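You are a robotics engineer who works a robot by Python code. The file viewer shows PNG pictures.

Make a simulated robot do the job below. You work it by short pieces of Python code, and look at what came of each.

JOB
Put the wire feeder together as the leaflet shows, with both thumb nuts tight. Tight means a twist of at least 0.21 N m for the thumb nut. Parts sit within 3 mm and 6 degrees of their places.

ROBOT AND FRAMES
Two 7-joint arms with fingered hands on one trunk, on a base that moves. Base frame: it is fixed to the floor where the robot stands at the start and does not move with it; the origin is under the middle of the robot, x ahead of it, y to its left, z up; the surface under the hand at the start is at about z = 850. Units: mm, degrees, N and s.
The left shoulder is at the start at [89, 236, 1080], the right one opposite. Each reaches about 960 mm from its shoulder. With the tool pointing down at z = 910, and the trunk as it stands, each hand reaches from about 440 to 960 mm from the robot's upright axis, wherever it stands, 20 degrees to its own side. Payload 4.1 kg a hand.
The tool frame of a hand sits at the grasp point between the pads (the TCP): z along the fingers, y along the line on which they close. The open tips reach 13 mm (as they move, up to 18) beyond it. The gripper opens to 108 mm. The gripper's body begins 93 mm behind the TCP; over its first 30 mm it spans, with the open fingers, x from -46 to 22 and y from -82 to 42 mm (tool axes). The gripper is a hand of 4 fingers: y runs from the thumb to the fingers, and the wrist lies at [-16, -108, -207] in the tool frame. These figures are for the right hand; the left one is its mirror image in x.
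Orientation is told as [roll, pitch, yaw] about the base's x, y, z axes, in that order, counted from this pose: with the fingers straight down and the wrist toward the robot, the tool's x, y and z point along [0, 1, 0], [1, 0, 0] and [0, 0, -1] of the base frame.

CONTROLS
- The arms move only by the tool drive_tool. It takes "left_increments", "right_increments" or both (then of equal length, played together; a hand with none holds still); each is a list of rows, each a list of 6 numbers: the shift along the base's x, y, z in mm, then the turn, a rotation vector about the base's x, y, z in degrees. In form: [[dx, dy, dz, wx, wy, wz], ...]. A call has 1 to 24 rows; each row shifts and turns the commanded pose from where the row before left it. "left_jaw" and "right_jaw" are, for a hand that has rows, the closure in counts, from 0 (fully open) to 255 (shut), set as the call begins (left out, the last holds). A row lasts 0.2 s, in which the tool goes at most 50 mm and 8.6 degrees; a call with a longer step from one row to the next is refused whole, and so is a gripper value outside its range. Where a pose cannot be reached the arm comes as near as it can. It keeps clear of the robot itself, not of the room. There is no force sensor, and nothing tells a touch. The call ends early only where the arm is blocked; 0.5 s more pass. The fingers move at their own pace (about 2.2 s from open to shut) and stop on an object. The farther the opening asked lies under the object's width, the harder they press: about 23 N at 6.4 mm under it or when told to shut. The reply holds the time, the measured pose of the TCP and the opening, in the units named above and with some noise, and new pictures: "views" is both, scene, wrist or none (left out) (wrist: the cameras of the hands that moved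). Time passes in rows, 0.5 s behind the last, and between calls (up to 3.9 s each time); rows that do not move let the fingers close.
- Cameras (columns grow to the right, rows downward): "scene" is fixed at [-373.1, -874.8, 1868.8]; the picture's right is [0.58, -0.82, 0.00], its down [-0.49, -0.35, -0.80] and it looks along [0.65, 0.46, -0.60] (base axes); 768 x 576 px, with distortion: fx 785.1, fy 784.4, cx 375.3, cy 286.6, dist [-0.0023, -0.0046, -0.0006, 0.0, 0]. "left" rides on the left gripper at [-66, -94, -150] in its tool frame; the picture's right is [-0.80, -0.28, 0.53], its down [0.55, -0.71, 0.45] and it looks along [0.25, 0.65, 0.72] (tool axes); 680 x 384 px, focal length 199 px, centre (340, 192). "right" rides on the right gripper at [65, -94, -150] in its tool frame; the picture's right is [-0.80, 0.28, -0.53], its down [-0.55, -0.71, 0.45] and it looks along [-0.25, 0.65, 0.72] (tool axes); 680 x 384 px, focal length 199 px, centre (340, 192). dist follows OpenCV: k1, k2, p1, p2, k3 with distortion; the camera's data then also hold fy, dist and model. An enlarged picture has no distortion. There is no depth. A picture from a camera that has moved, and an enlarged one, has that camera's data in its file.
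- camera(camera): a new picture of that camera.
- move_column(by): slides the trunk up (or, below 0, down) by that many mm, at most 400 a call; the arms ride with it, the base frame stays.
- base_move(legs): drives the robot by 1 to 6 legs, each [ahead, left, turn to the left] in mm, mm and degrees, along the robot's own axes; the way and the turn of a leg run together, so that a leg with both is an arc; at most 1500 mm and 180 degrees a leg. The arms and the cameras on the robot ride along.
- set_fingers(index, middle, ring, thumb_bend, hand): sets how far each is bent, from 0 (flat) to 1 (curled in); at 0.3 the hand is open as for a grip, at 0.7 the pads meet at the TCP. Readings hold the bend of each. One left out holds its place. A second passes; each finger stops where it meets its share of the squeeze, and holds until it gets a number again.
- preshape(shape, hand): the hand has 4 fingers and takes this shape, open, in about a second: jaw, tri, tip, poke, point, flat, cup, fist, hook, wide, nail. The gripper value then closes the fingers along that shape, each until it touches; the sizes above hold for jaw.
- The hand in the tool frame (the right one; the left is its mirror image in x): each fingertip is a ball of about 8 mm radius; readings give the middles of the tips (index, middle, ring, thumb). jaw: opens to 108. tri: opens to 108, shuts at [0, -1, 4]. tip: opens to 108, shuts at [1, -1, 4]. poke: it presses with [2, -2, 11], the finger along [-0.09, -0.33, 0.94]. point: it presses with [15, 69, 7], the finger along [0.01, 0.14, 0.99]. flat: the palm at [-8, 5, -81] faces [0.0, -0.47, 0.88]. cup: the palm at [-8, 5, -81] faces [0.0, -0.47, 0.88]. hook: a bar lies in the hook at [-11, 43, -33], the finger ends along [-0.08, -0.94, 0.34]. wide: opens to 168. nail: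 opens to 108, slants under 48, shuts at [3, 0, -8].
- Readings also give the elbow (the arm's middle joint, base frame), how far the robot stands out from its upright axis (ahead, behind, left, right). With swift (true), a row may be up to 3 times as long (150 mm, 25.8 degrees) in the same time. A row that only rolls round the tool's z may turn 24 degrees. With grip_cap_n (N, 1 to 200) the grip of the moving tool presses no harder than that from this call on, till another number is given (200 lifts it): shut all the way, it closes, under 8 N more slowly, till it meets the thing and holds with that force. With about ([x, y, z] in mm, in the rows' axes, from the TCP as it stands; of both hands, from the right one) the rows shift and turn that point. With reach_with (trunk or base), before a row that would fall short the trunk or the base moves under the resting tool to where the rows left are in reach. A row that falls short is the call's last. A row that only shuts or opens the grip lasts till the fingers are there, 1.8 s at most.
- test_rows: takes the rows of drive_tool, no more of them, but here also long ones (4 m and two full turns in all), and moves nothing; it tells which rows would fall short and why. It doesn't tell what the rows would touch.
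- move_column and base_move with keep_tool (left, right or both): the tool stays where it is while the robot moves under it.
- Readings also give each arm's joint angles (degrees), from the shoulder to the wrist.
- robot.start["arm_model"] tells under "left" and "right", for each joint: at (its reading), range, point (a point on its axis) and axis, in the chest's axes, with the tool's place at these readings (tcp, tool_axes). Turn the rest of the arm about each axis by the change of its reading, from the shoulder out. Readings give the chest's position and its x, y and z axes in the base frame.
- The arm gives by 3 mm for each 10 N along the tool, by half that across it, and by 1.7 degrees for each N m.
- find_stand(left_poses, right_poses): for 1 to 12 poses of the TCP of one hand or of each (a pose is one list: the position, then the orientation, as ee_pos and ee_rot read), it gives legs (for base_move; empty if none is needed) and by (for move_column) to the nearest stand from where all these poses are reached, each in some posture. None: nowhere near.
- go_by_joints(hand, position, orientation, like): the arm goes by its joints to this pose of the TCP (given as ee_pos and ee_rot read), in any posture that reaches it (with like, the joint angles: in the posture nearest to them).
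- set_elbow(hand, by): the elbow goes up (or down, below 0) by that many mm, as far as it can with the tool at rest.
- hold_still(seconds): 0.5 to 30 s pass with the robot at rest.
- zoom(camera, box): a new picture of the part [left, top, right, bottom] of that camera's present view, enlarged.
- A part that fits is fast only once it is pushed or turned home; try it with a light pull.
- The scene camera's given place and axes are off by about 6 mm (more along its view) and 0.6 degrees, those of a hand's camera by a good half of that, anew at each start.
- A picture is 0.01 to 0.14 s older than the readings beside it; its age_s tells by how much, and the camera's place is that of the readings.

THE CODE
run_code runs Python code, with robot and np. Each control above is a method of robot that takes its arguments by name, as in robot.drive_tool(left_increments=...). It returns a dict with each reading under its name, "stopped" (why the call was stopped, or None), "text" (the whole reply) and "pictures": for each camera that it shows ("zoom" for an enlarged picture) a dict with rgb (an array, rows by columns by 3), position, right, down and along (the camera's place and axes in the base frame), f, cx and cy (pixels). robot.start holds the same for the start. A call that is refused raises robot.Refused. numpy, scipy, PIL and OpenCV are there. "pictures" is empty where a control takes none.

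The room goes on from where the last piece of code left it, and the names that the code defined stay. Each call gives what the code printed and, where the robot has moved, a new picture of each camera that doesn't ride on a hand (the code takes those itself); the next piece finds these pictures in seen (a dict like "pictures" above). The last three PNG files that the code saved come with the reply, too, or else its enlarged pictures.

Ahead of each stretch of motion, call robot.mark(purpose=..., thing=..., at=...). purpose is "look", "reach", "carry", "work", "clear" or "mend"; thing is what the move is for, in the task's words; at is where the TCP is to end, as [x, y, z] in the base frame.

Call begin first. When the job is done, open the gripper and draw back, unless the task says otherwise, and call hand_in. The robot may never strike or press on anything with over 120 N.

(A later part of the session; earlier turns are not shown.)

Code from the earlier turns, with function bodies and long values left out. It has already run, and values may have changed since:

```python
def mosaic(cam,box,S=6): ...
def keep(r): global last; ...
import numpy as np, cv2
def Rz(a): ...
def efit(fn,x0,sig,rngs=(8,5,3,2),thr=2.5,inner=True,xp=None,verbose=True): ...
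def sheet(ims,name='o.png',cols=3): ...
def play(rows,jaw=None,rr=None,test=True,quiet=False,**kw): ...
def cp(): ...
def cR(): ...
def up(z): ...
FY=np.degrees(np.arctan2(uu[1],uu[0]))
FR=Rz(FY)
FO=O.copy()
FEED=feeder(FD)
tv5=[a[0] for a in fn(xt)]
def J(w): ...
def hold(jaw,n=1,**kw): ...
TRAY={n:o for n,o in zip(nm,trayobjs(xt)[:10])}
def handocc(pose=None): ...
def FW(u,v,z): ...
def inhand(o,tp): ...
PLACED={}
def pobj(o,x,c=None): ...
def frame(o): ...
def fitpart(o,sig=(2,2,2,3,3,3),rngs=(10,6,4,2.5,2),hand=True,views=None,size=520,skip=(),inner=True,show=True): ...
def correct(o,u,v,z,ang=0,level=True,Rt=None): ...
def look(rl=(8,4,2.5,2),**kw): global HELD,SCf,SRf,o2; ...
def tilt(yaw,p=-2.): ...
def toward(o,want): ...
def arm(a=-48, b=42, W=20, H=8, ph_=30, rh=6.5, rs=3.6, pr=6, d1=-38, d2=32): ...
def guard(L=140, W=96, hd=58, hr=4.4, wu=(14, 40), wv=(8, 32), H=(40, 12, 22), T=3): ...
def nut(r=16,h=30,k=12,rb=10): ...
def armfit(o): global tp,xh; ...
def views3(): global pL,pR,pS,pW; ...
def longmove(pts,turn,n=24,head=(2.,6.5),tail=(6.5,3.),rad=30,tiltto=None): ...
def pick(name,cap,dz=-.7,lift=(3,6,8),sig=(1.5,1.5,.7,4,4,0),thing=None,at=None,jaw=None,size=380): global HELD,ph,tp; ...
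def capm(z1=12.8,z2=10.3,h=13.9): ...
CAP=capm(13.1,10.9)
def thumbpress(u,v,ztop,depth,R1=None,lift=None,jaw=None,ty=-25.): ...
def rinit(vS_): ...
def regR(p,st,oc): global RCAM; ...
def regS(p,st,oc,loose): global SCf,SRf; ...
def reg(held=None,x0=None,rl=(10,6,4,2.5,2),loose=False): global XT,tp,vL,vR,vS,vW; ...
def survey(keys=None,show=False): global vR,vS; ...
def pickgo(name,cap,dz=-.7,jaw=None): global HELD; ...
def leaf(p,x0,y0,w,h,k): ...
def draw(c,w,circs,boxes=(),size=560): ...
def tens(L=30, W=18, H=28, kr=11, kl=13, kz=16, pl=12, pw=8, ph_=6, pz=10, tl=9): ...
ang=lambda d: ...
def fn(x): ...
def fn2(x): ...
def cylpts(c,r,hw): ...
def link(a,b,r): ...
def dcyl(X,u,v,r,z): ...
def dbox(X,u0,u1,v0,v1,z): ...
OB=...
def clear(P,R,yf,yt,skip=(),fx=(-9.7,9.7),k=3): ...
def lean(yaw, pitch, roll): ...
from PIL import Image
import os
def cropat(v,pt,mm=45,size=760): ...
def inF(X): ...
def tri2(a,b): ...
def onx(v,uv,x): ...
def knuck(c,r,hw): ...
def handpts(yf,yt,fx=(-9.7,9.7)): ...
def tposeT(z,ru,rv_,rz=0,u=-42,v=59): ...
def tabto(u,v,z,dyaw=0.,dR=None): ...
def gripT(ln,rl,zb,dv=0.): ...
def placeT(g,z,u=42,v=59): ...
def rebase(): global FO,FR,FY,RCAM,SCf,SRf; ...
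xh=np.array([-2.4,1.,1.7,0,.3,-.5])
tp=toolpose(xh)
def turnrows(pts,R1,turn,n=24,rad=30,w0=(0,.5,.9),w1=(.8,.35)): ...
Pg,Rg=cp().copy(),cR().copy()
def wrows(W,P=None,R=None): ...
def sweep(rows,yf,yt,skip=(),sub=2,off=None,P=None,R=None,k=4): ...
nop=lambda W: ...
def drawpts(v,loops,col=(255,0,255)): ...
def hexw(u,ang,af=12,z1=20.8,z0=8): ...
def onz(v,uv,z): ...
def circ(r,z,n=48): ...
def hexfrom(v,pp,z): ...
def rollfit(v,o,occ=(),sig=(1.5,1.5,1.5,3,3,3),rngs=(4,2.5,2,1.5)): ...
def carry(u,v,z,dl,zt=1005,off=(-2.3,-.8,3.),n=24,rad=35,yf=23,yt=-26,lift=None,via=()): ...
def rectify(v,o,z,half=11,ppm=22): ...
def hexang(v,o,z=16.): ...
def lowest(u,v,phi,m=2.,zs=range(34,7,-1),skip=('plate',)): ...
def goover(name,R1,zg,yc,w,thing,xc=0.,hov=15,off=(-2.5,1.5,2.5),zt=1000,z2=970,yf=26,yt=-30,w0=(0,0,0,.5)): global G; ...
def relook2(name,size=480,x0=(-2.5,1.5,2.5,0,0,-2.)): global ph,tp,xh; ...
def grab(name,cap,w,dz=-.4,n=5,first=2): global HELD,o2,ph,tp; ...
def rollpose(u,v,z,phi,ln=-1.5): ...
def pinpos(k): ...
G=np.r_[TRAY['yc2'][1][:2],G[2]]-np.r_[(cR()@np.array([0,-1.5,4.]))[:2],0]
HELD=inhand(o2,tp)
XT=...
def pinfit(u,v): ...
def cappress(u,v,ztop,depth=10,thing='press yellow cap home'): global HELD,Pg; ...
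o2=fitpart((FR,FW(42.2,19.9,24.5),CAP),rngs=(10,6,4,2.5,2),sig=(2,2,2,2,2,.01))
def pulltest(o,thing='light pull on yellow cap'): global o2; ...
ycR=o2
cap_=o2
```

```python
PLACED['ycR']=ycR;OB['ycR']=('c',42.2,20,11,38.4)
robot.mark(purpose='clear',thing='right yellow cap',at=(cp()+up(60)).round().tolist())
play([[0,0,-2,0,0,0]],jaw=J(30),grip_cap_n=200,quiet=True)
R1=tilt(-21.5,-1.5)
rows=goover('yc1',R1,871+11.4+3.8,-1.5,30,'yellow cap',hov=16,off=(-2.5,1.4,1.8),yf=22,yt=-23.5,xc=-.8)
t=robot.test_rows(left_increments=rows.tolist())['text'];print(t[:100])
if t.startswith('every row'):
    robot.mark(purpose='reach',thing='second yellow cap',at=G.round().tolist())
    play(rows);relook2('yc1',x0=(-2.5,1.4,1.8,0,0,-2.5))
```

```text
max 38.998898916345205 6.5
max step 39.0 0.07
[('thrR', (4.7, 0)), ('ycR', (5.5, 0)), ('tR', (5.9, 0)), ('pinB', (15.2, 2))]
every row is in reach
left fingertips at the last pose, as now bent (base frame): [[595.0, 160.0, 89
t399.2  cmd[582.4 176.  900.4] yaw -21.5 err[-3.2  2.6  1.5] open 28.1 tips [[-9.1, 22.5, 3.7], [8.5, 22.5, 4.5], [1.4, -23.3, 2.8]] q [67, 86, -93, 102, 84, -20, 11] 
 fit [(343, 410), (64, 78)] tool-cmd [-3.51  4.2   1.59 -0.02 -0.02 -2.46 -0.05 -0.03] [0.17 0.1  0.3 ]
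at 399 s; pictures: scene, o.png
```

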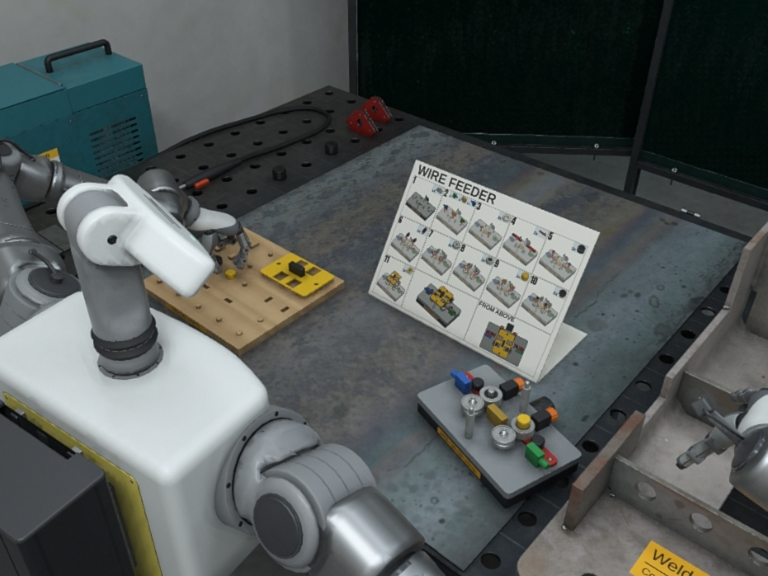

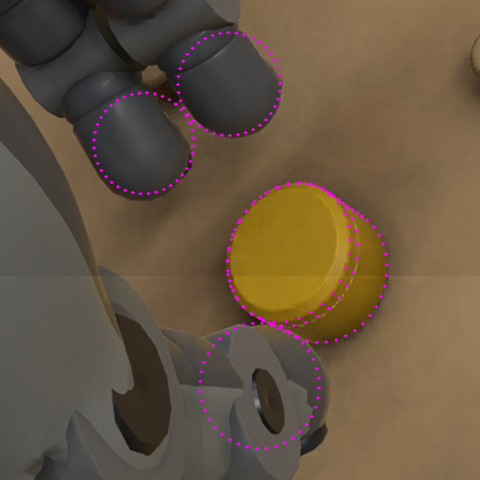

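```python
xh[:3]=[-3.1,3.5,1.7];G=np.r_[TRAY['yc1'][1][:2],G[2]]-np.r_[(cR()@np.array([-.3,-1.3,4.]))[:2],0]
grab('yc1',7,30,dz=-.5)
print(last['left_opening'],last['left_fingertips'])
```

```text
t401.6  cmd[582.6 173.5 884. ] yaw -21.5 err[-4.1  3.   2. ] open 15.7 tips [[-9.5, 15.8, 3.8], [9.9, 15.0, 4.5], [0.4, -15.9, 2.6]] q [66, 85, -94, 101, 82, -18, 13] 
 fit [(33, 38)] moved [ 0.25  2.    0.31  0.04  0.11 -0.  ] in hand [-0.57  0.44 14.41]
15.7 [[-9.5, 15.8, 3.8], [9.9, 15.0, 4.5], [27.1, -6.3, -63.8], [0.4, -15.9, 2.6]]
at 402 s; pictures: scene, o.png
```

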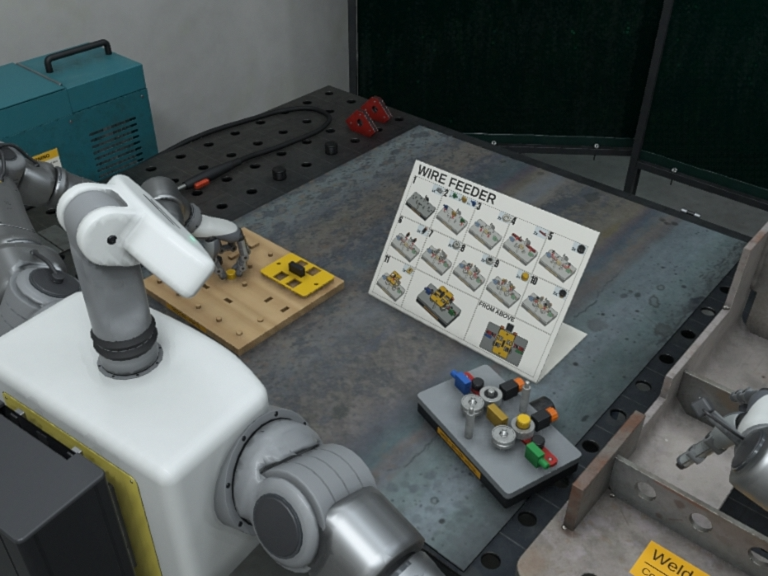

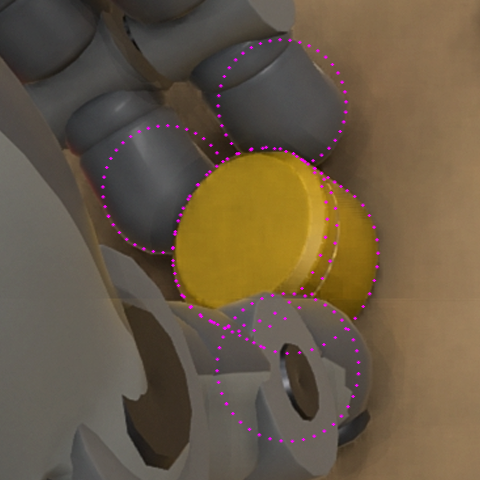

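```python
rows,Pw=carry(-41.8,19.3,39.5,0.01,off=(-2,2,3.2),yf=15,yt=-17.5)
t=robot.test_rows(left_increments=rows.tolist())['text'];print(t[:100])
if t.startswith('every row'):
    robot.mark(purpose='carry',thing='yellow cap to the left arm pin',at=(Pw-up(15)).round().tolist())
    play(rows);XT=np.array([-2,2,3.2,0,0,-2.5]);look(rl=(12,8,4,2.5,2),rngs=(12,8,5,3,2),sig=(2,2,2,3,3,.01));print(clear(tp[0],tp[1],15,-17.5));pp=pinfit(-41.8,19.3)
```

```text
max 37.29307491321148 6.5
max step 37.3 0.0
[('thrL', (11.4, 23)), ('rpinL', (12.5, 23)), ('tL', (14.5, 23)), ('pinB', (21.8, 22))]
every row is in reach
left fingertips at the last pose, as now bent (base frame): [[546.0, -493.0, 9
t407.7  cmd[ 537.9 -481.1  951.9] yaw -21.5 err[-2.8  4.   0. ] open 16.9 tips [[-9.3, 15.0, 3.7], [10.0, 13.1, 4.0], [0.4, -15.9, 2.6]] q [86, 18, -88, 102, 42, -70, 89] 
 fit [(926, 1247), (230, 366)] tool-cmd [-1.76  3.83  2.89 -0.51 -0.08 -2.55] sd [0.04 0.02 0.06]
 fit [(1081, 1423)] scene [-0.03 -0.01  0.   -0.   -0.    0.02] fit [(1040, 1444)] right [ 0.36 -0.31 -0.57  0.03 -0.09  0.03]
 fit [(32, 34), (32, 33), (29, 34)] d [ 0.15 -0.39  0.62  0.03  0.76  0.  ] sd [0.1  0.14 0.17 0.87 0.44 0.01] 
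  pose in feeder [-43.45  18.46  39.82] [  0.31   0.44 113.68]
  in hand [-0.59  0.08 13.77]
[('thrL', 10.8), ('rpinL', 11.7), ('tL', 14.5)]
 fit [(59, 72), (72, 95), (39, 54)] pin [-41.73  19.01   0.21]
at 408 s; pictures: scene, o.png
```

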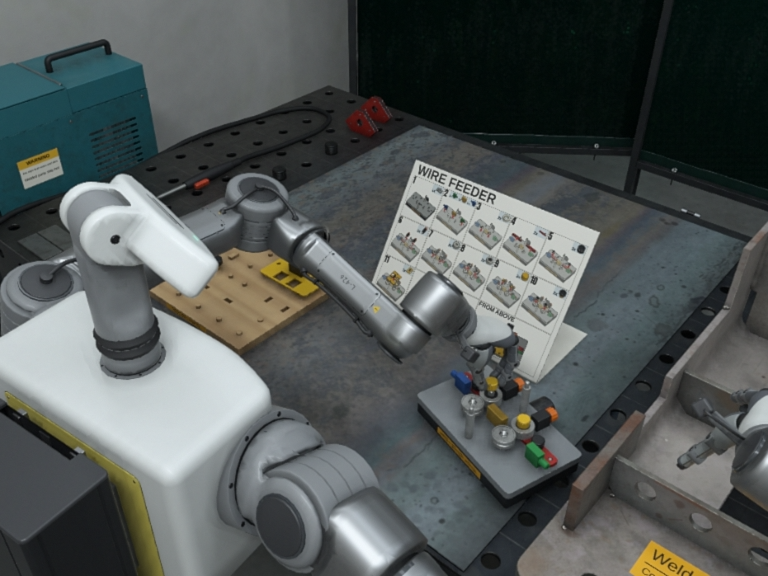

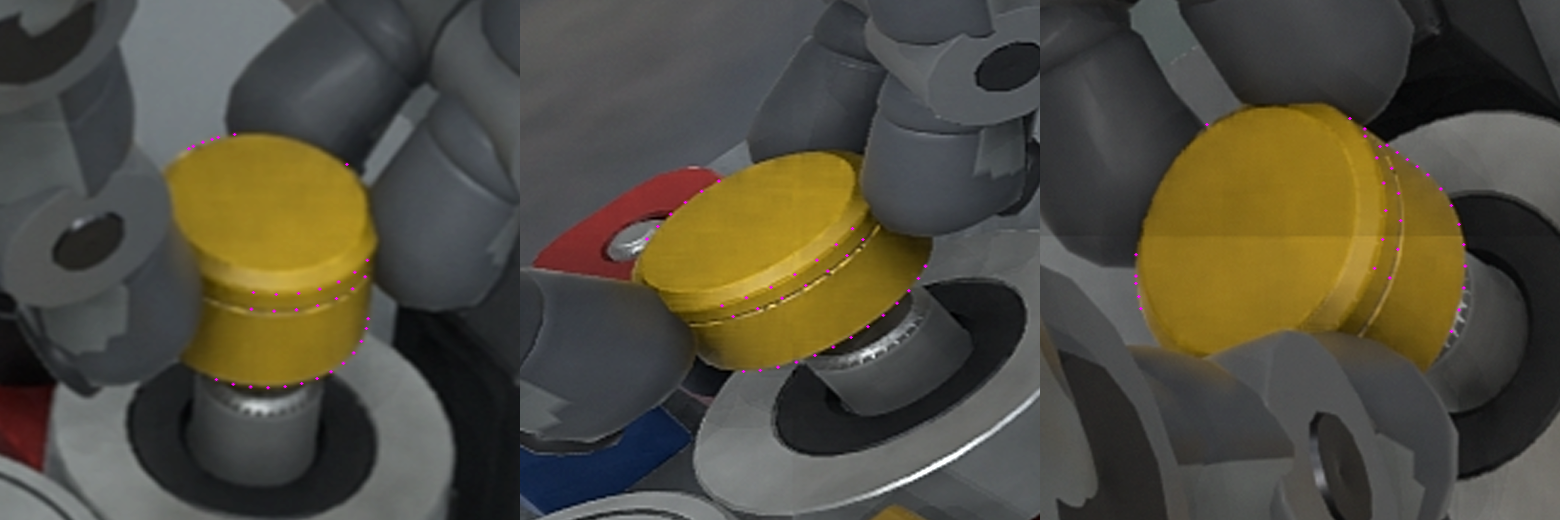

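```python
P,R=correct(o2,pp[0]-.3,pp[1]+.3,35.,level=False)
play(wrows([(P,R,2)]))
look(rl=(6,4,2.5,2),rngs=(8,5,3,2),sig=(2,2,2,2,2,.01))
e=np.array(frame(o2)[0][:2])-pp[:2]
if np.linalg.norm(e)<1.3:
    P,R=correct(o2,pp[0],pp[1]+.2,34.,level=False)
    play(wrows([(P,R,1),(P-up(7.6),None,4)]))
    look(rl=(6,4,2.5,2),rngs=(10,6,4,2.5,2),sig=(2,2,2,2,2,.01))
```

```text
t408.6  cmd[ 538.1 -482.8  947. ] yaw -21.5 err[-2.9  3.   2.1] open 15.5 tips [[-9.3, 15.0, 3.7], [10.0, 13.1, 4.0], [0.4, -15.9, 2.6]] q [85, 18, -89, 101, 42, -70, 89] 
 fit [(920, 1224), (203, 339)] tool-cmd [-1.53  3.88  3.51 -0.49 -0.1  -2.53] sd [0.04 0.02 0.06]
 fit [(1054, 1385)] scene [-0.  0.  0.  0. -0. -0.] fit [(1051, 1437)] right [ 0.42 -0.38 -0.69  0.03 -0.08  0.03]
 fit [(31, 33), (33, 33), (30, 32)] d [-0.03  0.19 -0.32  0.92 -0.03 -0.  ] sd [0.1  0.13 0.16 0.82 0.42 0.01] 
  pose in feeder [-42.2   19.86  35.31] [  1.25   0.44 113.7 ]
  in hand [-0.56  0.42 14.1 ]
t410.1  cmd[ 537.3 -482.9  938.1] yaw -21.5 err[-2.   2.8  2. ] open 16.5 tips [[-9.3, 15.0, 3.7], [10.6, 14.3, 2.9], [0.4, -15.9, 2.6]] q [84, 18, -89, 101, 41, -70, 90] 
 fit [(863, 1158), (158, 271)] tool-cmd [-1.6   3.58  3.26 -0.44 -0.06 -2.53] sd [0.04 0.02 0.07]
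 fit [(996, 1313)] scene [-0.  0.  0.  0. -0.  0.] fit [(984, 1375)] right [ 0.37 -0.35 -0.56  0.03 -0.09  0.02]
 fit [(36, 37), (39, 39), (34, 34)] d [-0.06 -0.07  0.02  0.25  0.5   0.  ] sd [0.09 0.12 0.14 0.78 0.38 0.01] 
  pose in feeder [-41.58  19.23  26.17] [  1.44   0.97 113.68]
  in hand [-0.41  0.39 14.08]
at 410 s; pictures: scene, o.png
```

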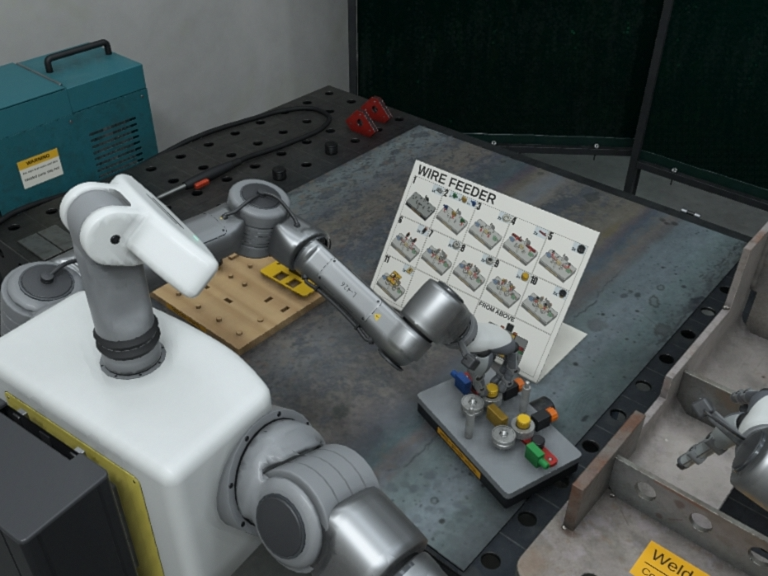

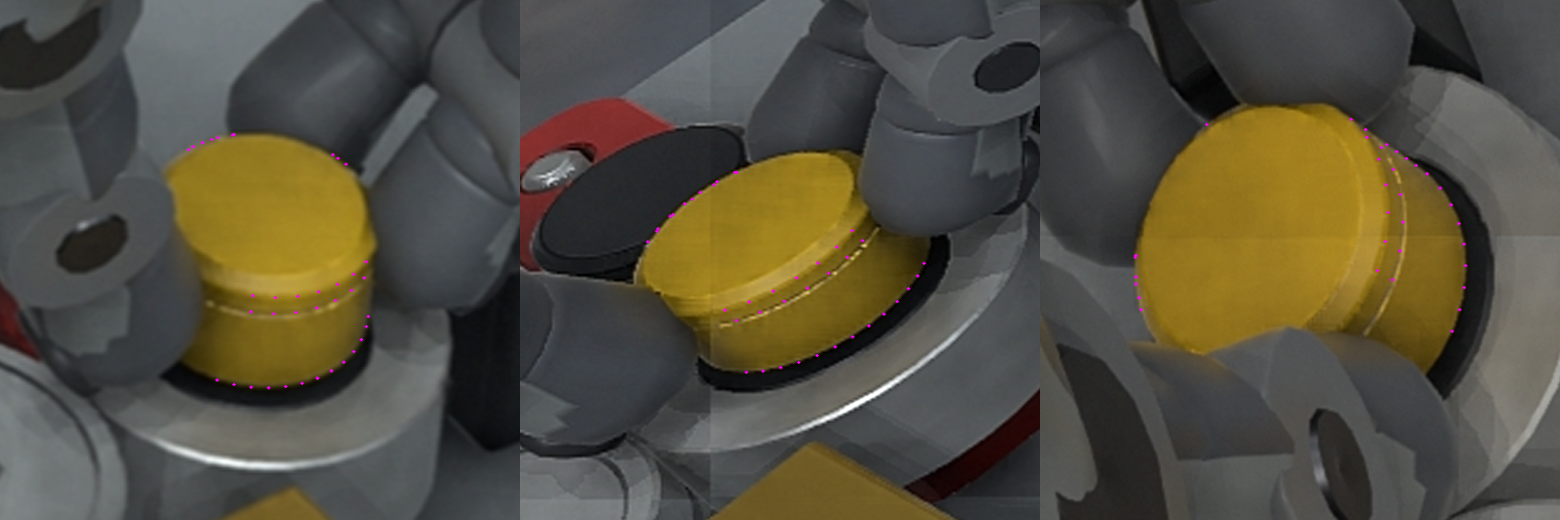

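```python
cappress(-41.7,19.2,38.3)
views3();reg(None,x0=XT,rl=(10,6,4,2.5,2),loose=True);o2=fitpart((FR,FW(-41.7,19.2,24.5),CAP),rngs=(10,6,4,2.5,2),sig=(2,2,2,2,2,.01),show=False)
ycL=o2
if abs(frame(o2)[0][2]-24.5)<1.5:
    pulltest(ycL)
    cap_=o2
    for k,dz in (('prL',.7),('armL',.3),('bcL',0)):
        o=PLACED[k];oc=[(FR,FO,FEED),handocc(tp),cap_]+[p for kk,p in PLACED.items() if kk!=k];o=(o[0],o[1]+up(dz),o[2])
        x,sd=efit(lambda x:[(v,[pobj(o,x)],oc) for v in(vS,vR,vL,vW)],np.zeros(6),[1,1,2,2,2,.5 if k=='armL' else .01],rngs=(8,5,3,2));print(k,*frame(pobj(o,x)),' before',*frame(PLACED[k]))
```

```text
[('tL', (0.4, 0)), ('drL', (1.2, 0)), ('thrL', (4.2, 0)), ('rpinL', (6.6, 6))]
t414.2  cmd[ 559.1 -493.8  958.2] yaw -21.5 err[-3.7  3.   1.7] open 27.6 tips [[-9.6, 21.0, 3.9], [9.5, 21.6, 3.3], [1.3, -23.4, 2.5]] q [87, 17, -87, 96, 45, -68, 86] 
 fit [(994, 1414), (193, 345)] tool-cmd [-2.18  3.77  2.66 -0.48 -0.08 -2.51] sd [0.03 0.03 0.06]
 fit [(1140, 1558)] scene [-0.18 -0.04  0.19  0.03  0.01  0.03] fit [(1093, 1556)] right [ 0.2  -0.3  -0.38 -0.   -0.12  0.  ]
 fit [(85, 86), (86, 87), (73, 76)] d [ 0.04  0.33 -0.04  0.02 -0.01 -0.  ] sd [0.06 0.05 0.11 0.34 0.37 0.01] 
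  pose in feeder [-41.65  19.53  24.46] [ 0.02 -0.01  0.  ]
gripped 16.1
t417.6  cmd[ 537.3 -482.9  942.8] yaw -21.5 err[-2.9  2.7  1.3] open 15.6 tips [[-9.7, 15.6, 5.0], [8.9, 14.4, 4.0], [0.7, -14.6, 2.7]] q [85, 18, -89, 101, 42, -70, 90] 
 fit [(885, 1220), (186, 328)] tool-cmd [-1.56  3.71  3.51 -0.52 -0.13 -2.5 ] sd [0.04 0.02 0.06]
 fit [(1027, 1372)] scene [ 0.01 -0.01  0.   -0.   -0.   -0.02] fit [(1010, 1442)] right [ 0.37 -0.25 -0.59  0.   -0.11  0.01]
 fit [(33, 34), (37, 40), (29, 30)] d [-0.13 -0.06 -1.75  0.45  0.09  0.  ] sd [0.09 0.12 0.15 0.78 0.41 0.01] 
  pose in feeder [-41.8   19.55  24.71] [ 0.47  0.08 -0.  ]
 fit [(33, 35), (40, 45), (26, 31), (30, 31)] prL [-41.34  19.41   8.3 ] [ 0.09 -0.86  0.01]  before [-41.88  19.15   8.48] [ 0.87  0.3  -0.  ]
 fit [(5, 6), (33, 37), (0, 1), (1, 1)] armL [-79.08  19.72   0.52] [ -0.62   0.89 179.13]  before [-79.64  19.88   0.41] [  0.2    0.25 178.96]
 fit [(14, 14), (9, 9)] bcL [-80.35  19.92   8.12] [-1.24 -0.74 -0.03]  before [-80.11  19.92   8.09] [-0.93 -0.75 -0.03]
at 418 s; pictures: scene, o.png
```

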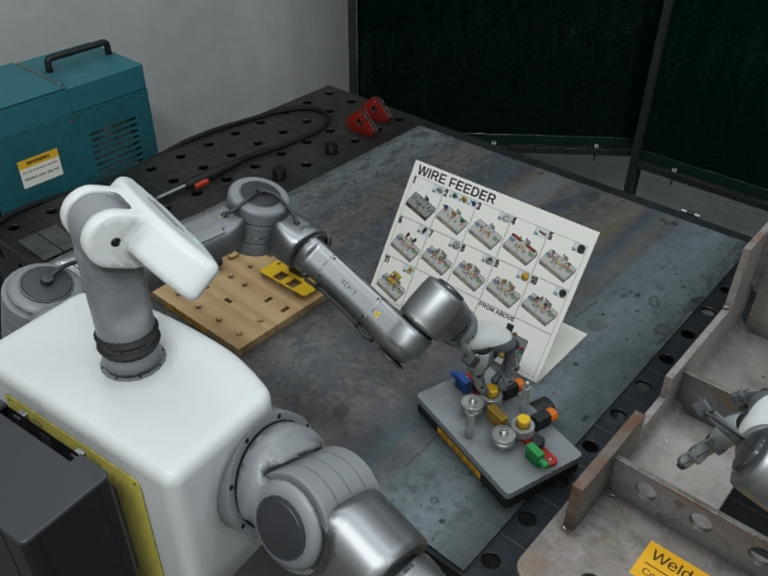

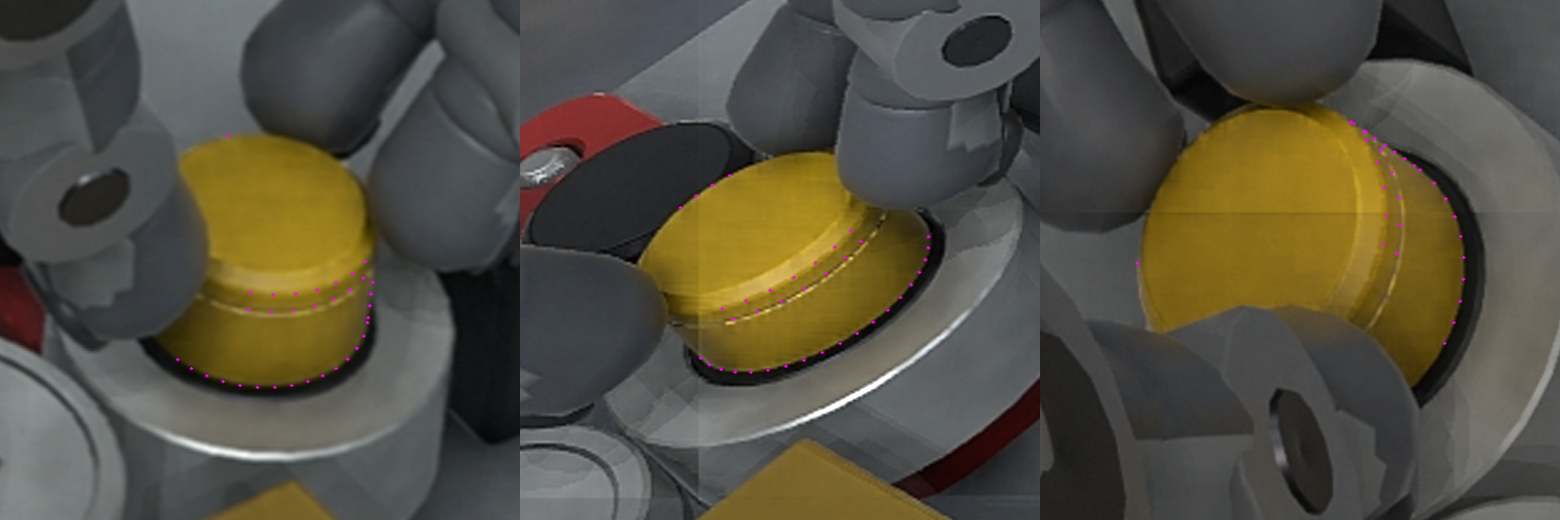

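```python
PLACED['ycL']=ycL;OB['ycL']=('c',-41.7,19.5,11,38.4)
pl=mosaic('scene',[365,150,605,390],6) if False else None
z1=robot.zoom(camera='scene',box=[500,240,600,335])['pictures']['zoom']['rgb']
z2=robot.zoom(camera='scene',box=[370,255,470,335])['pictures']['zoom']['rgb']
ims=[cropat(v,TRAY[k][1]+up(16),24,380)['rgb'] for v in (tv5[1],tv5[0]) for k in ('n1','n2')]
sheet(ims,'k.png',cols=4)
Image.fromarray(z1).save('l1.png');Image.fromarray(z2).save('l2.png')
print(os.listdir('.')[:0],[f for f in os.listdir('.') if not f[0].isdigit()])
```

```text
[] ['l1.png', 'now.json', 'mL3.png', 'mL.png', '.link', 'mR.png', 'tray.png', 'mR2.png', 'sv.png', 'l2.png', 'mot.py', '.new', 'a.png', 'g.png', 'mB.png', '.mark', 'mSl.png', 'mRF.png', 'mL2.png', 'mL1.png', 'mR2b.png', 'mR3.png', '.shown', 'z3.png', 'z1.png', 'mR1.png', 'k.png', 'lib.py', 'printed.txt', 'left.png', 'mS.png', 'mT.png', 'pics', 'z2.png', 'o.png', 'mB1.png', 'mSh.png', 'mR4.png', 'b.png', 'right.png']
at 418 s; pictures: k.png, l1.png, l2.png
```

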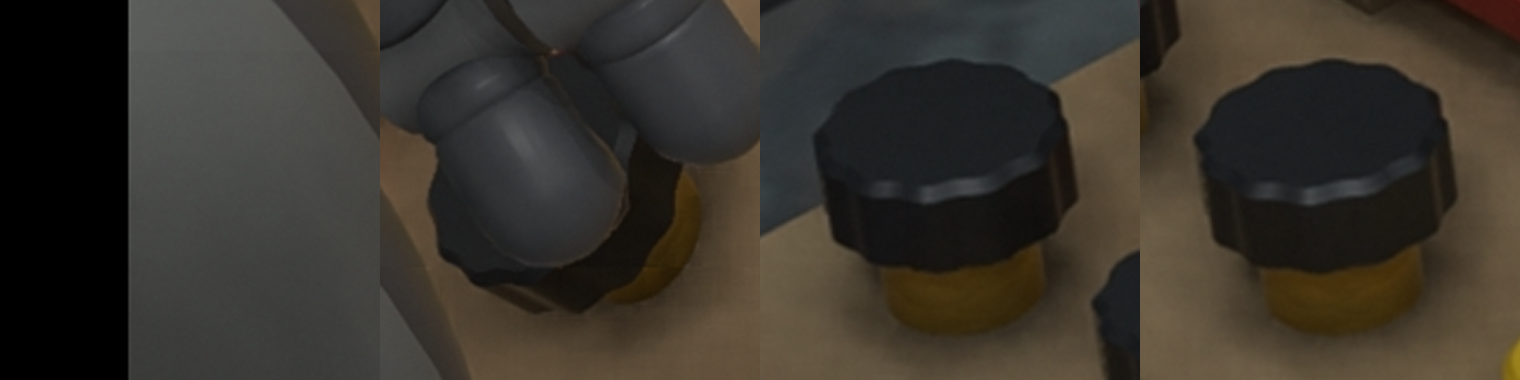

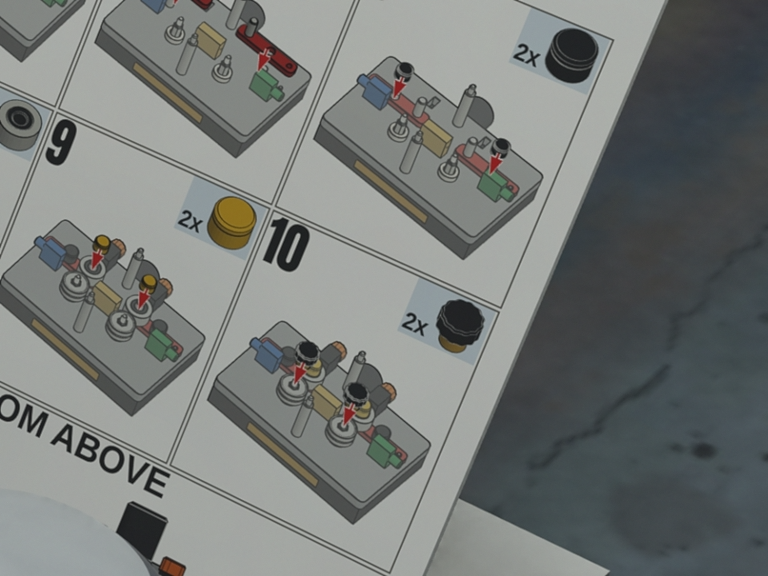

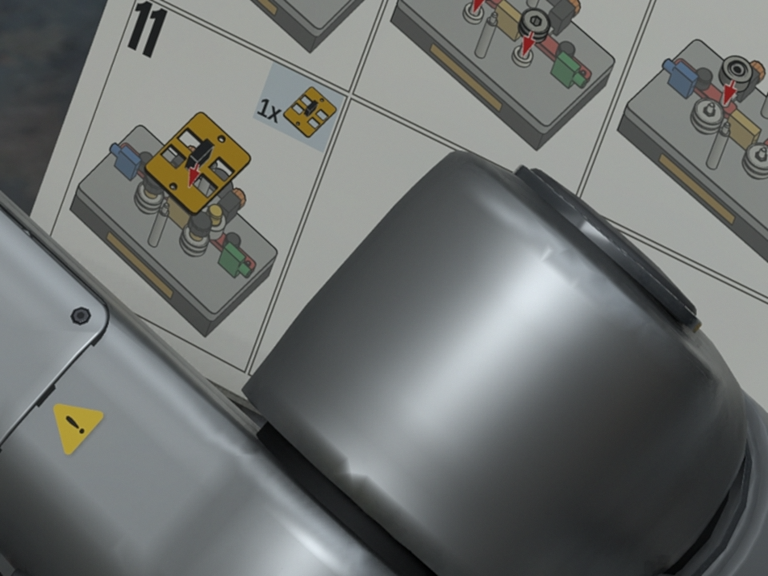

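```python
def nutpose(u,z,phi,zb=22.):
    R=tilt(FY+phi,0);return FW(u,-20,z+zb)-R@np.array([0,-.8,3.7]),R
for u in (42,-42):
    for z,yf,yt,lab in ((33,20.5,-22.5,'shut'),(28,20.5,-22.5,'shut'),(24.3,20.5,-22.5,'shut'),(24.3,25,-27,'open'),(30,25,-27,'open')):
        print(u,z,lab,' '.join('%d:%s%.0f'%((phi,)+(lambda c:(c[0][:2],c[1]))(clear(*nutpose(u,z,phi),yf,yt,k=1)[0])) for phi in range(-60,200,15)))
```

```text
42 33 shut -60:yc8 -45:yc14 -30:br17 -15:br17 0:br18 15:pi15 30:yc12 45:yc6 60:yc6 75:yc6 90:yc6 105:yc6 120:yc6 135:yc7 150:yc12 165:br16 180:po14 195:pi7
42 28 shut -60:yc6 -45:br12 -30:br12 -15:br12 0:br14 15:pi14 30:yc10 45:yc3 60:yc1 75:yc1 90:yc2 105:yc1 120:yc1 135:yc3 150:yc10 165:br11 180:br11 195:po6
42 24.3 shut -60:yc5 -45:br8 -30:br8 -15:br8 0:br11 15:dr14 30:yc8 45:yc3 60:yc-2 75:yc-1 90:yc1 105:yc-1 120:yc-2 135:yc3 150:br8 165:br8 180:br8 195:pi5
42 24.3 open -60:yc4 -45:br8 -30:br8 -15:br8 0:gu10 15:gu12 30:pi6 45:yc3 60:yc-3 75:yc-3 90:yc-2 105:yc-3 120:yc-3 135:yc3 150:br8 165:br8 180:br8 195:po3
42 30 open -60:yc6 -45:yc13 -30:br14 -15:br14 0:gu15 15:pi13 30:pi7 45:yc4 60:yc3 75:yc3 90:yc3 105:yc3 120:yc3 135:yc4 150:yc12 165:br13 180:br13 195:po5
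-42 33 shut -60:pi6 -45:pi9 -30:pi14 -15:pi12 0:pi15 15:br16 30:yc11 45:yc6 60:yc6 75:yc6 90:yc6 105:yc6 120:yc6 135:yc6 150:yc12 165:pi14 180:br19 195:br17
-42 28 shut -60:pi4 -45:pi7 -30:pi13 -15:pi11 0:br11 15:br11 30:yc10 45:yc3 60:yc1 75:yc1 90:yc2 105:yc1 120:yc1 135:yc3 150:yc10 165:pi13 180:br15 195:br12
-42 24.3 shut -60:pi3 -45:pi5 -30:pi12 -15:po10 0:br8 15:br8 30:br8 45:yc2 60:yc-2 75:yc-1 90:yc0 105:yc-2 120:yc-2 135:yc3 150:yc8 165:pi12 180:br12 195:br8
-42 24.3 open -60:pi0 -45:pi3 -30:po10 -15:po7 0:br8 15:br8 30:br8 45:yc2 60:yc-3 75:yc-3 90:yc-2 105:yc-3 120:yc-3 135:yc3 150:pi6 165:pi11 180:gu10 195:br8
-42 30 open -60:pi3 -45:pi5 -30:po11 -15:pi8 0:br13 15:br13 30:yc12 45:yc4 60:yc3 75:yc3 90:yc3 105:yc3 120:yc3 135:yc4 150:pi7 165:pi11 180:gu15 195:br14
at 418 s; pictures: none, as the robot has not moved
```

```python
def trytest(W):
    rws=wrows(W);t=robot.test_rows(left_increments=rws.tolist())['text'];return t.split('\n')[0][:260]
g2=np.r_[TRAY['n2'][1][:2],897.]
for u in (42,-42):
  for Y in (45,60,75,90):
    Pn=FW(u,-20,58)
    W=[(cp()+up(60),None,1),(g2+up(70),tilt(10,0),2),(g2,None,1),(g2+up(100),None,1),(Pn+up(50),tilt(Y,0),3),(Pn,None,1)]
    W+=[(Pn,tilt(y,0),1) for y in np.linspace(Y,-180,14)[1:]]
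    print(u,Y,np.linspace(Y,-180,14)[-4:].round(),trytest(W))
```

```text
42 45 [-128. -145. -163. -180.] left hand would fall short: row 22 (row 22: the arm would meet the robot's body; short by 0.0 mm and 10.0 degrees; no clear posture reaches the last pose from here; it does with the base 100.0 mm ahead and 0.0 to the left; it does with the tool turned by [-1.0
42 60 [-125. -143. -162. -180.] left hand would fall short: row 22 (row 22: the arm would meet the robot's body; short by 0.0 mm and 9.0 degrees; no clear posture reaches the last pose from here; it does with the base 100.0 mm ahead and 0.0 to the left; it does with the tool turned by [-1.0,
42 75 [-121. -141. -160. -180.] left hand would fall short: row 22 (row 22: the arm would meet the robot's body; short by 1.0 mm and 9.0 degrees; no clear posture reaches the last pose from here; it does with the base 100.0 mm ahead and 0.0 to the left; it does with the tool turned by [-1.0,
42 90 [-118. -138. -159. -180.] left hand would fall short: row 8, 9, 10, 22 (row 8: the arm would meet the robot's body; short by 32.0 mm and 3.0 degrees; no clear posture reaches the last pose from here; it does with the base 100.0 mm ahead and 0.0 to the left; it does with the tool turned
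-42 45 [-128. -145. -163. -180.] every row is in reach
-42 60 [-125. -143. -162. -180.] every row is in reach
-42 75 [-121. -141. -160. -180.] every row is in reach
-42 90 [-118. -138. -159. -180.] every row is in reach
at 418 s; pictures: scene
```

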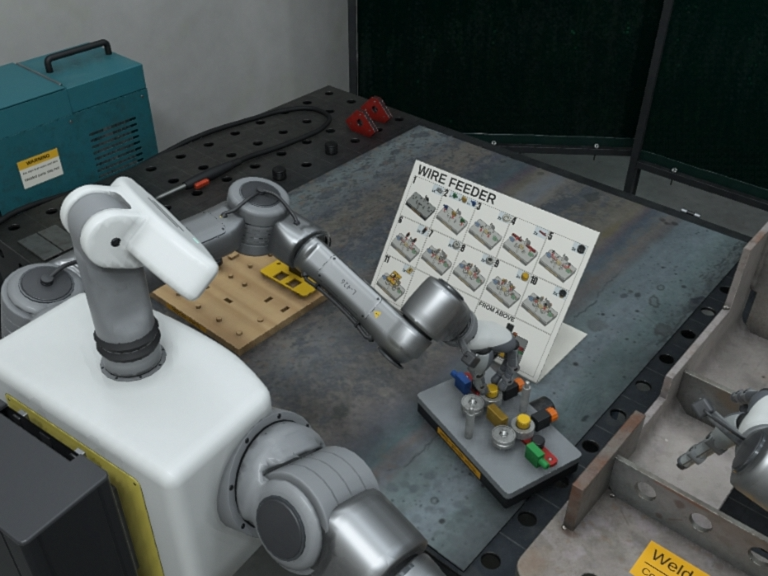

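```python
robot.mark(purpose='clear',thing='left yellow cap',at=(cp()+up(60)).round().tolist())
R1=tilt(-12,0)
rows=goover('n2',R1,871+22.3+3.7,-.8,44,'thumb nut',hov=16,off=(-3,3,1.7),yf=22,yt=-23.5,z2=975)
print(sweep(rows,26,-27.5))
t=robot.test_rows(left_increments=rows.tolist())['text'];print(t[:100])
```

```text
max 37.28352262377919 6.5
max step 37.3 0.52
[('thrL', (3.6, 0)), ('ycL', (6.4, 0)), ('tL', (9.1, 0)), ('pinB', (20.9, 1))]
[('thrL', (0.2, 0)), ('tL', (9.2, 0)), ('drL', (9.7, 0)), ('ycL', (11.6, 0))]
every row is in reach
left fingertips at the last pose, as now bent (base frame): [[597.0, 213.0, 90
at 418 s; pictures: scene
```

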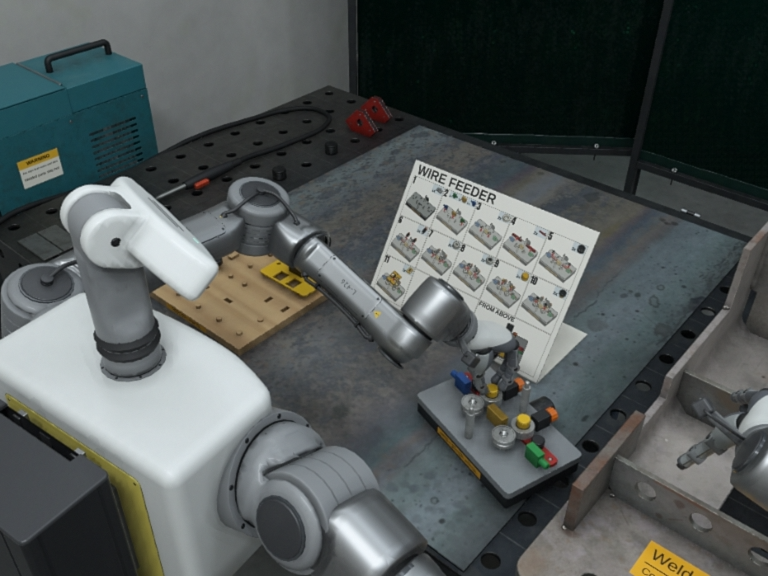

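```python
robot.mark(purpose='reach',thing='thumb nut',at=G.round().tolist())
play(rows,jaw=J(32),grip_cap_n=200);relook2('n2',x0=(-3,3,1.7,0,0,-2.5))
```

```text
t422.9  cmd[587.6 223.9 911.3] yaw -12.0 err[-3.5  3.4  3.9] open 31.2 tips [[-9.7, 23.8, 3.7], [8.9, 23.1, 4.0], [1.2, -24.1, 2.3]] q [70, 88, -96, 98, 86, -22, 17] 
 fit [(324, 387), (31, 49)] tool-cmd [-3.73  4.84  3.19 -0.53  0.14 -2.54 -0.09 -0.19] [0.2  0.12 0.31]
at 423 s; pictures: scene, o.png
```

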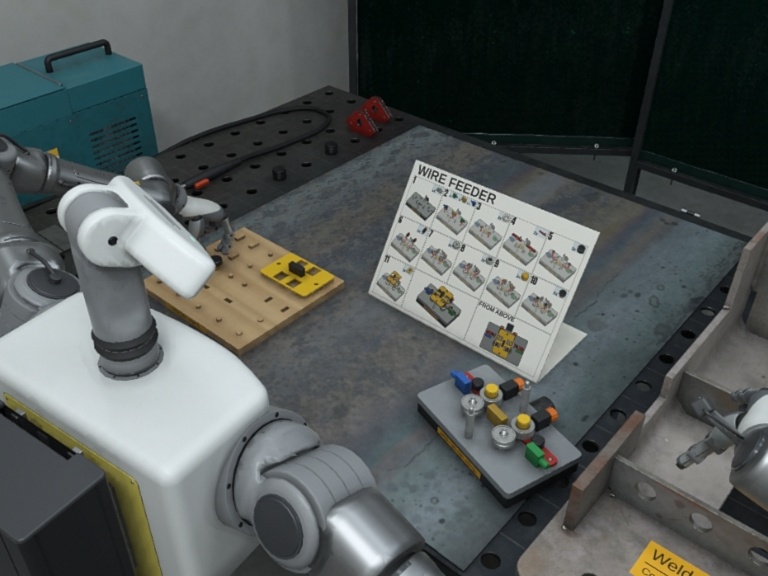

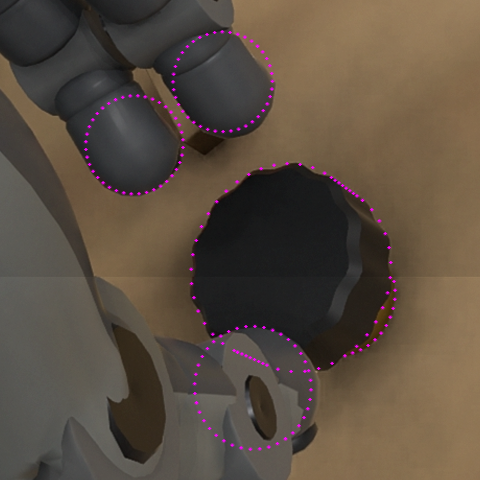

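```python
xh[2]=3.0;G=np.r_[TRAY['n2'][1][:2],G[2]]-np.r_[(cR()@np.array([0,-.8,4.]))[:2],0]
grab('n2',9,43,dz=-.3)
print(last['left_opening'],last['left_fingertips'])
```

```text
t426.4  cmd[588.3 221.8 893.7] yaw -12.0 err[-3.   1.8  2.1] open 25.4 tips [[-9.7, 17.8, 4.3], [9.4, 19.3, 4.0], [1.0, -22.9, 3.1]] q [68, 86, -96, 97, 82, -20, 19] 
 fit [(22, 33)] moved [-1.09 -0.48  0.17 -0.06  0.11 -0.  ] in hand [ 1.38 -1.1  25.51]
25.4 [[-9.7, 17.8, 4.3], [9.4, 19.3, 4.0], [27.2, -6.3, -62.5], [1.0, -22.9, 3.1]]
at 426 s; pictures: scene, o.png
```

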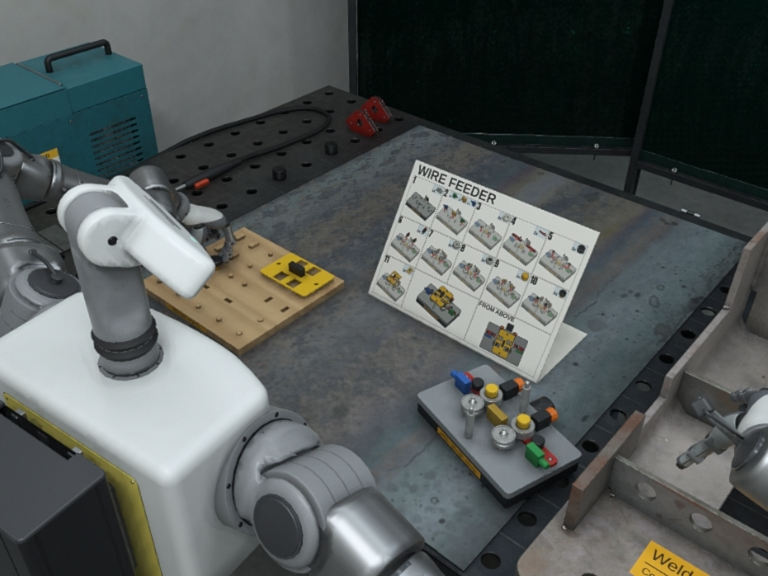

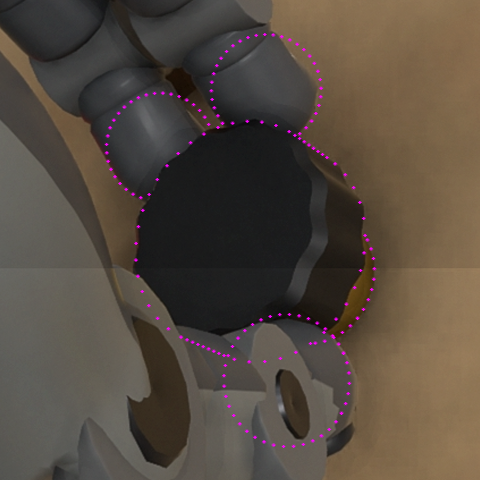

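```python
o2=(o2[0],tp[0]+tp[1]@np.array([.6,-1.2,25.6]),o2[2]);HELD=inhand(o2,tp)
rows,Pw=carry(-42,-20,41,0.01,off=(-1.8,3.7,3.2),yf=19,yt=-23,zt=1015)
t=robot.test_rows(left_increments=rows.tolist())['text'];print(t[:100])
if t.startswith('every row'):
    robot.mark(purpose='carry',thing='thumb nut to the left shaft',at=(Pw-up(8)).round().tolist())
    play(rows);XT=np.array([-1.8,3.7,3.2,-.4,0,-2.5]);look(rl=(12,8,4,2.5,2),rngs=(12,8,5,3,2),sig=(2,2,2,3,3,.01));print(clear(tp[0],tp[1],19,-23))
```

```text
max 39.01111091182838 6.5
max step 39.0 0.0
[('ycL', (13.8, 23)), ('rpinL', (20.4, 23)), ('pinF', (22.5, 23)), ('postF', (26.9, 22))]
every row is in reach
left fingertips at the last pose, as now bent (base frame): [[515.0, -478.0, 9
t432.5  cmd[ 503.4 -468.3  964.6] yaw -12.0 err[-4.5  4.9 -1.2] open 24.2 tips [[-9.2, 15.5, 4.2], [9.4, 16.9, 4.3], [1.0, -22.9, 3.1]] q [90, 19, -90, 109, 47, -79, 103] 
 fit [(898, 1223), (213, 400)] tool-cmd [-3.7   4.59  1.85 -0.51  0.13 -2.56] sd [0.05 0.03 0.09]
 fit [(975, 1325)] scene [-0.02 -0.02 -0.   -0.01  0.    0.01] fit [(1092, 1514)] right [ 0.57 -0.17 -0.82  0.02 -0.09  0.02]
 fit [(27, 32), (33, 44), (23, 32)] d [-0.26 -1.4   1.94 -0.57  1.34  0.  ] sd [0.12 0.09 0.16 0.57 0.37 0.01] 
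  pose in feeder [-42.55 -23.6   41.6 ] [ -0.63   1.47 113.77]
  in hand [ 1.31 -2.6  23.65]
[('ycL', 13.0), ('rpinL', 20.1), ('pinF', 23.4)]
at 432 s; pictures: scene, o.png
```

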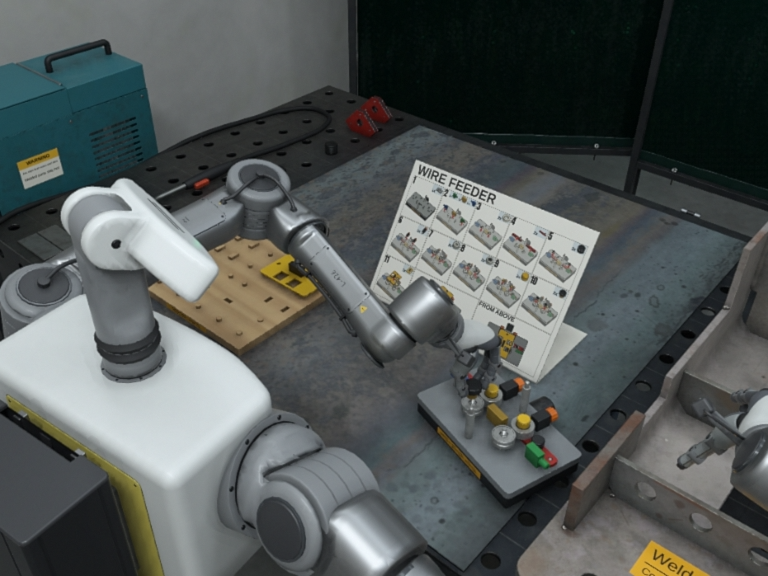

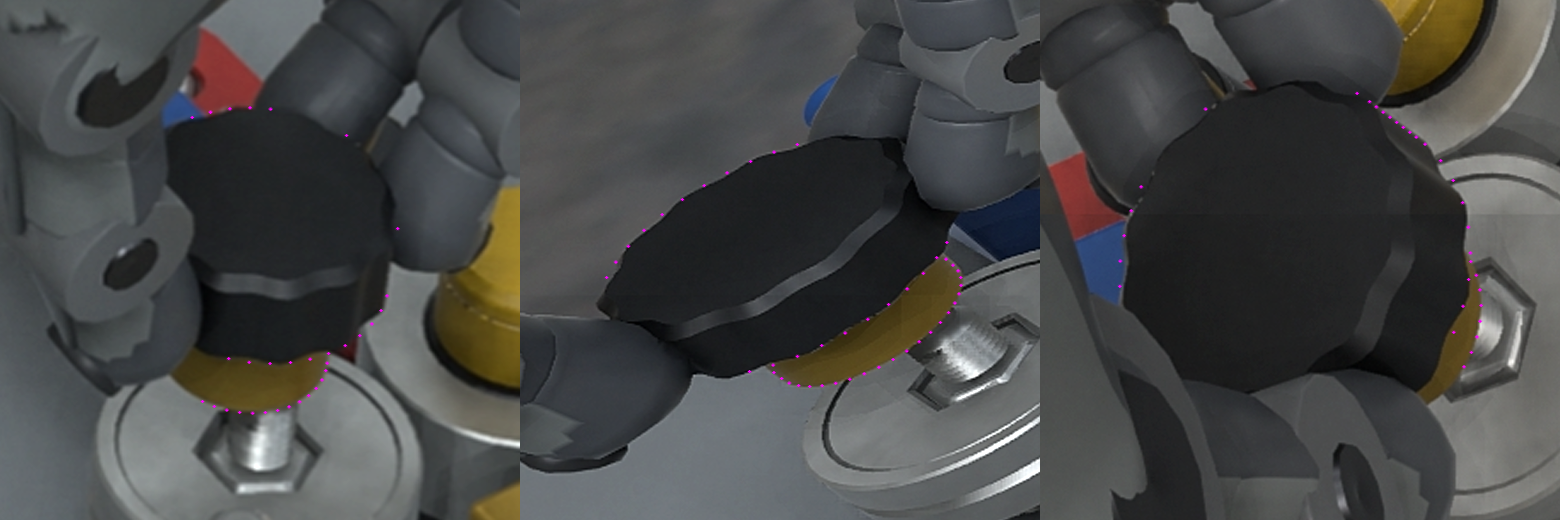

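```python
P,R=correct(o2,-42,-20.3,36.8,ang=frame(o2)[1][2])
play(wrows([(np.r_[P[:2],P[2]+1.5],R,2),(P,None,1)]))
look(rl=(6,4,2.5,2),rngs=(8,5,3,2),sig=(2,2,2,2,2,.01))
```

```text
t433.6  cmd[ 506.2 -469.5  959.8] yaw -12.0 err[-3.3  3.2  1.4] open 24.2 tips [[-9.2, 15.5, 4.2], [9.4, 16.9, 4.3], [1.0, -22.9, 3.1]] q [89, 19, -90, 109, 45, -78, 104] 
 fit [(906, 1244), (230, 411)] tool-cmd [-3.23  5.09  3.1  -0.46 -0.05 -2.54] sd [0.05 0.03 0.09]
 fit [(977, 1317)] scene [-0.01  0.   -0.   -0.01  0.   -0.  ] fit [(1091, 1495)] right [ 0.55 -0.29 -0.89  0.05 -0.1   0.02]
 fit [(29, 35), (33, 46), (20, 32)] d [-0.07  0.01  0.04  0.26 -0.46  0.  ] sd [0.11 0.09 0.15 0.57 0.38 0.01] 
  pose in feeder [-42.67 -19.99  38.08] [  0.35  -0.36 113.79]
  in hand [ 1.29 -2.55 23.61]
at 434 s; pictures: scene, o.png
```

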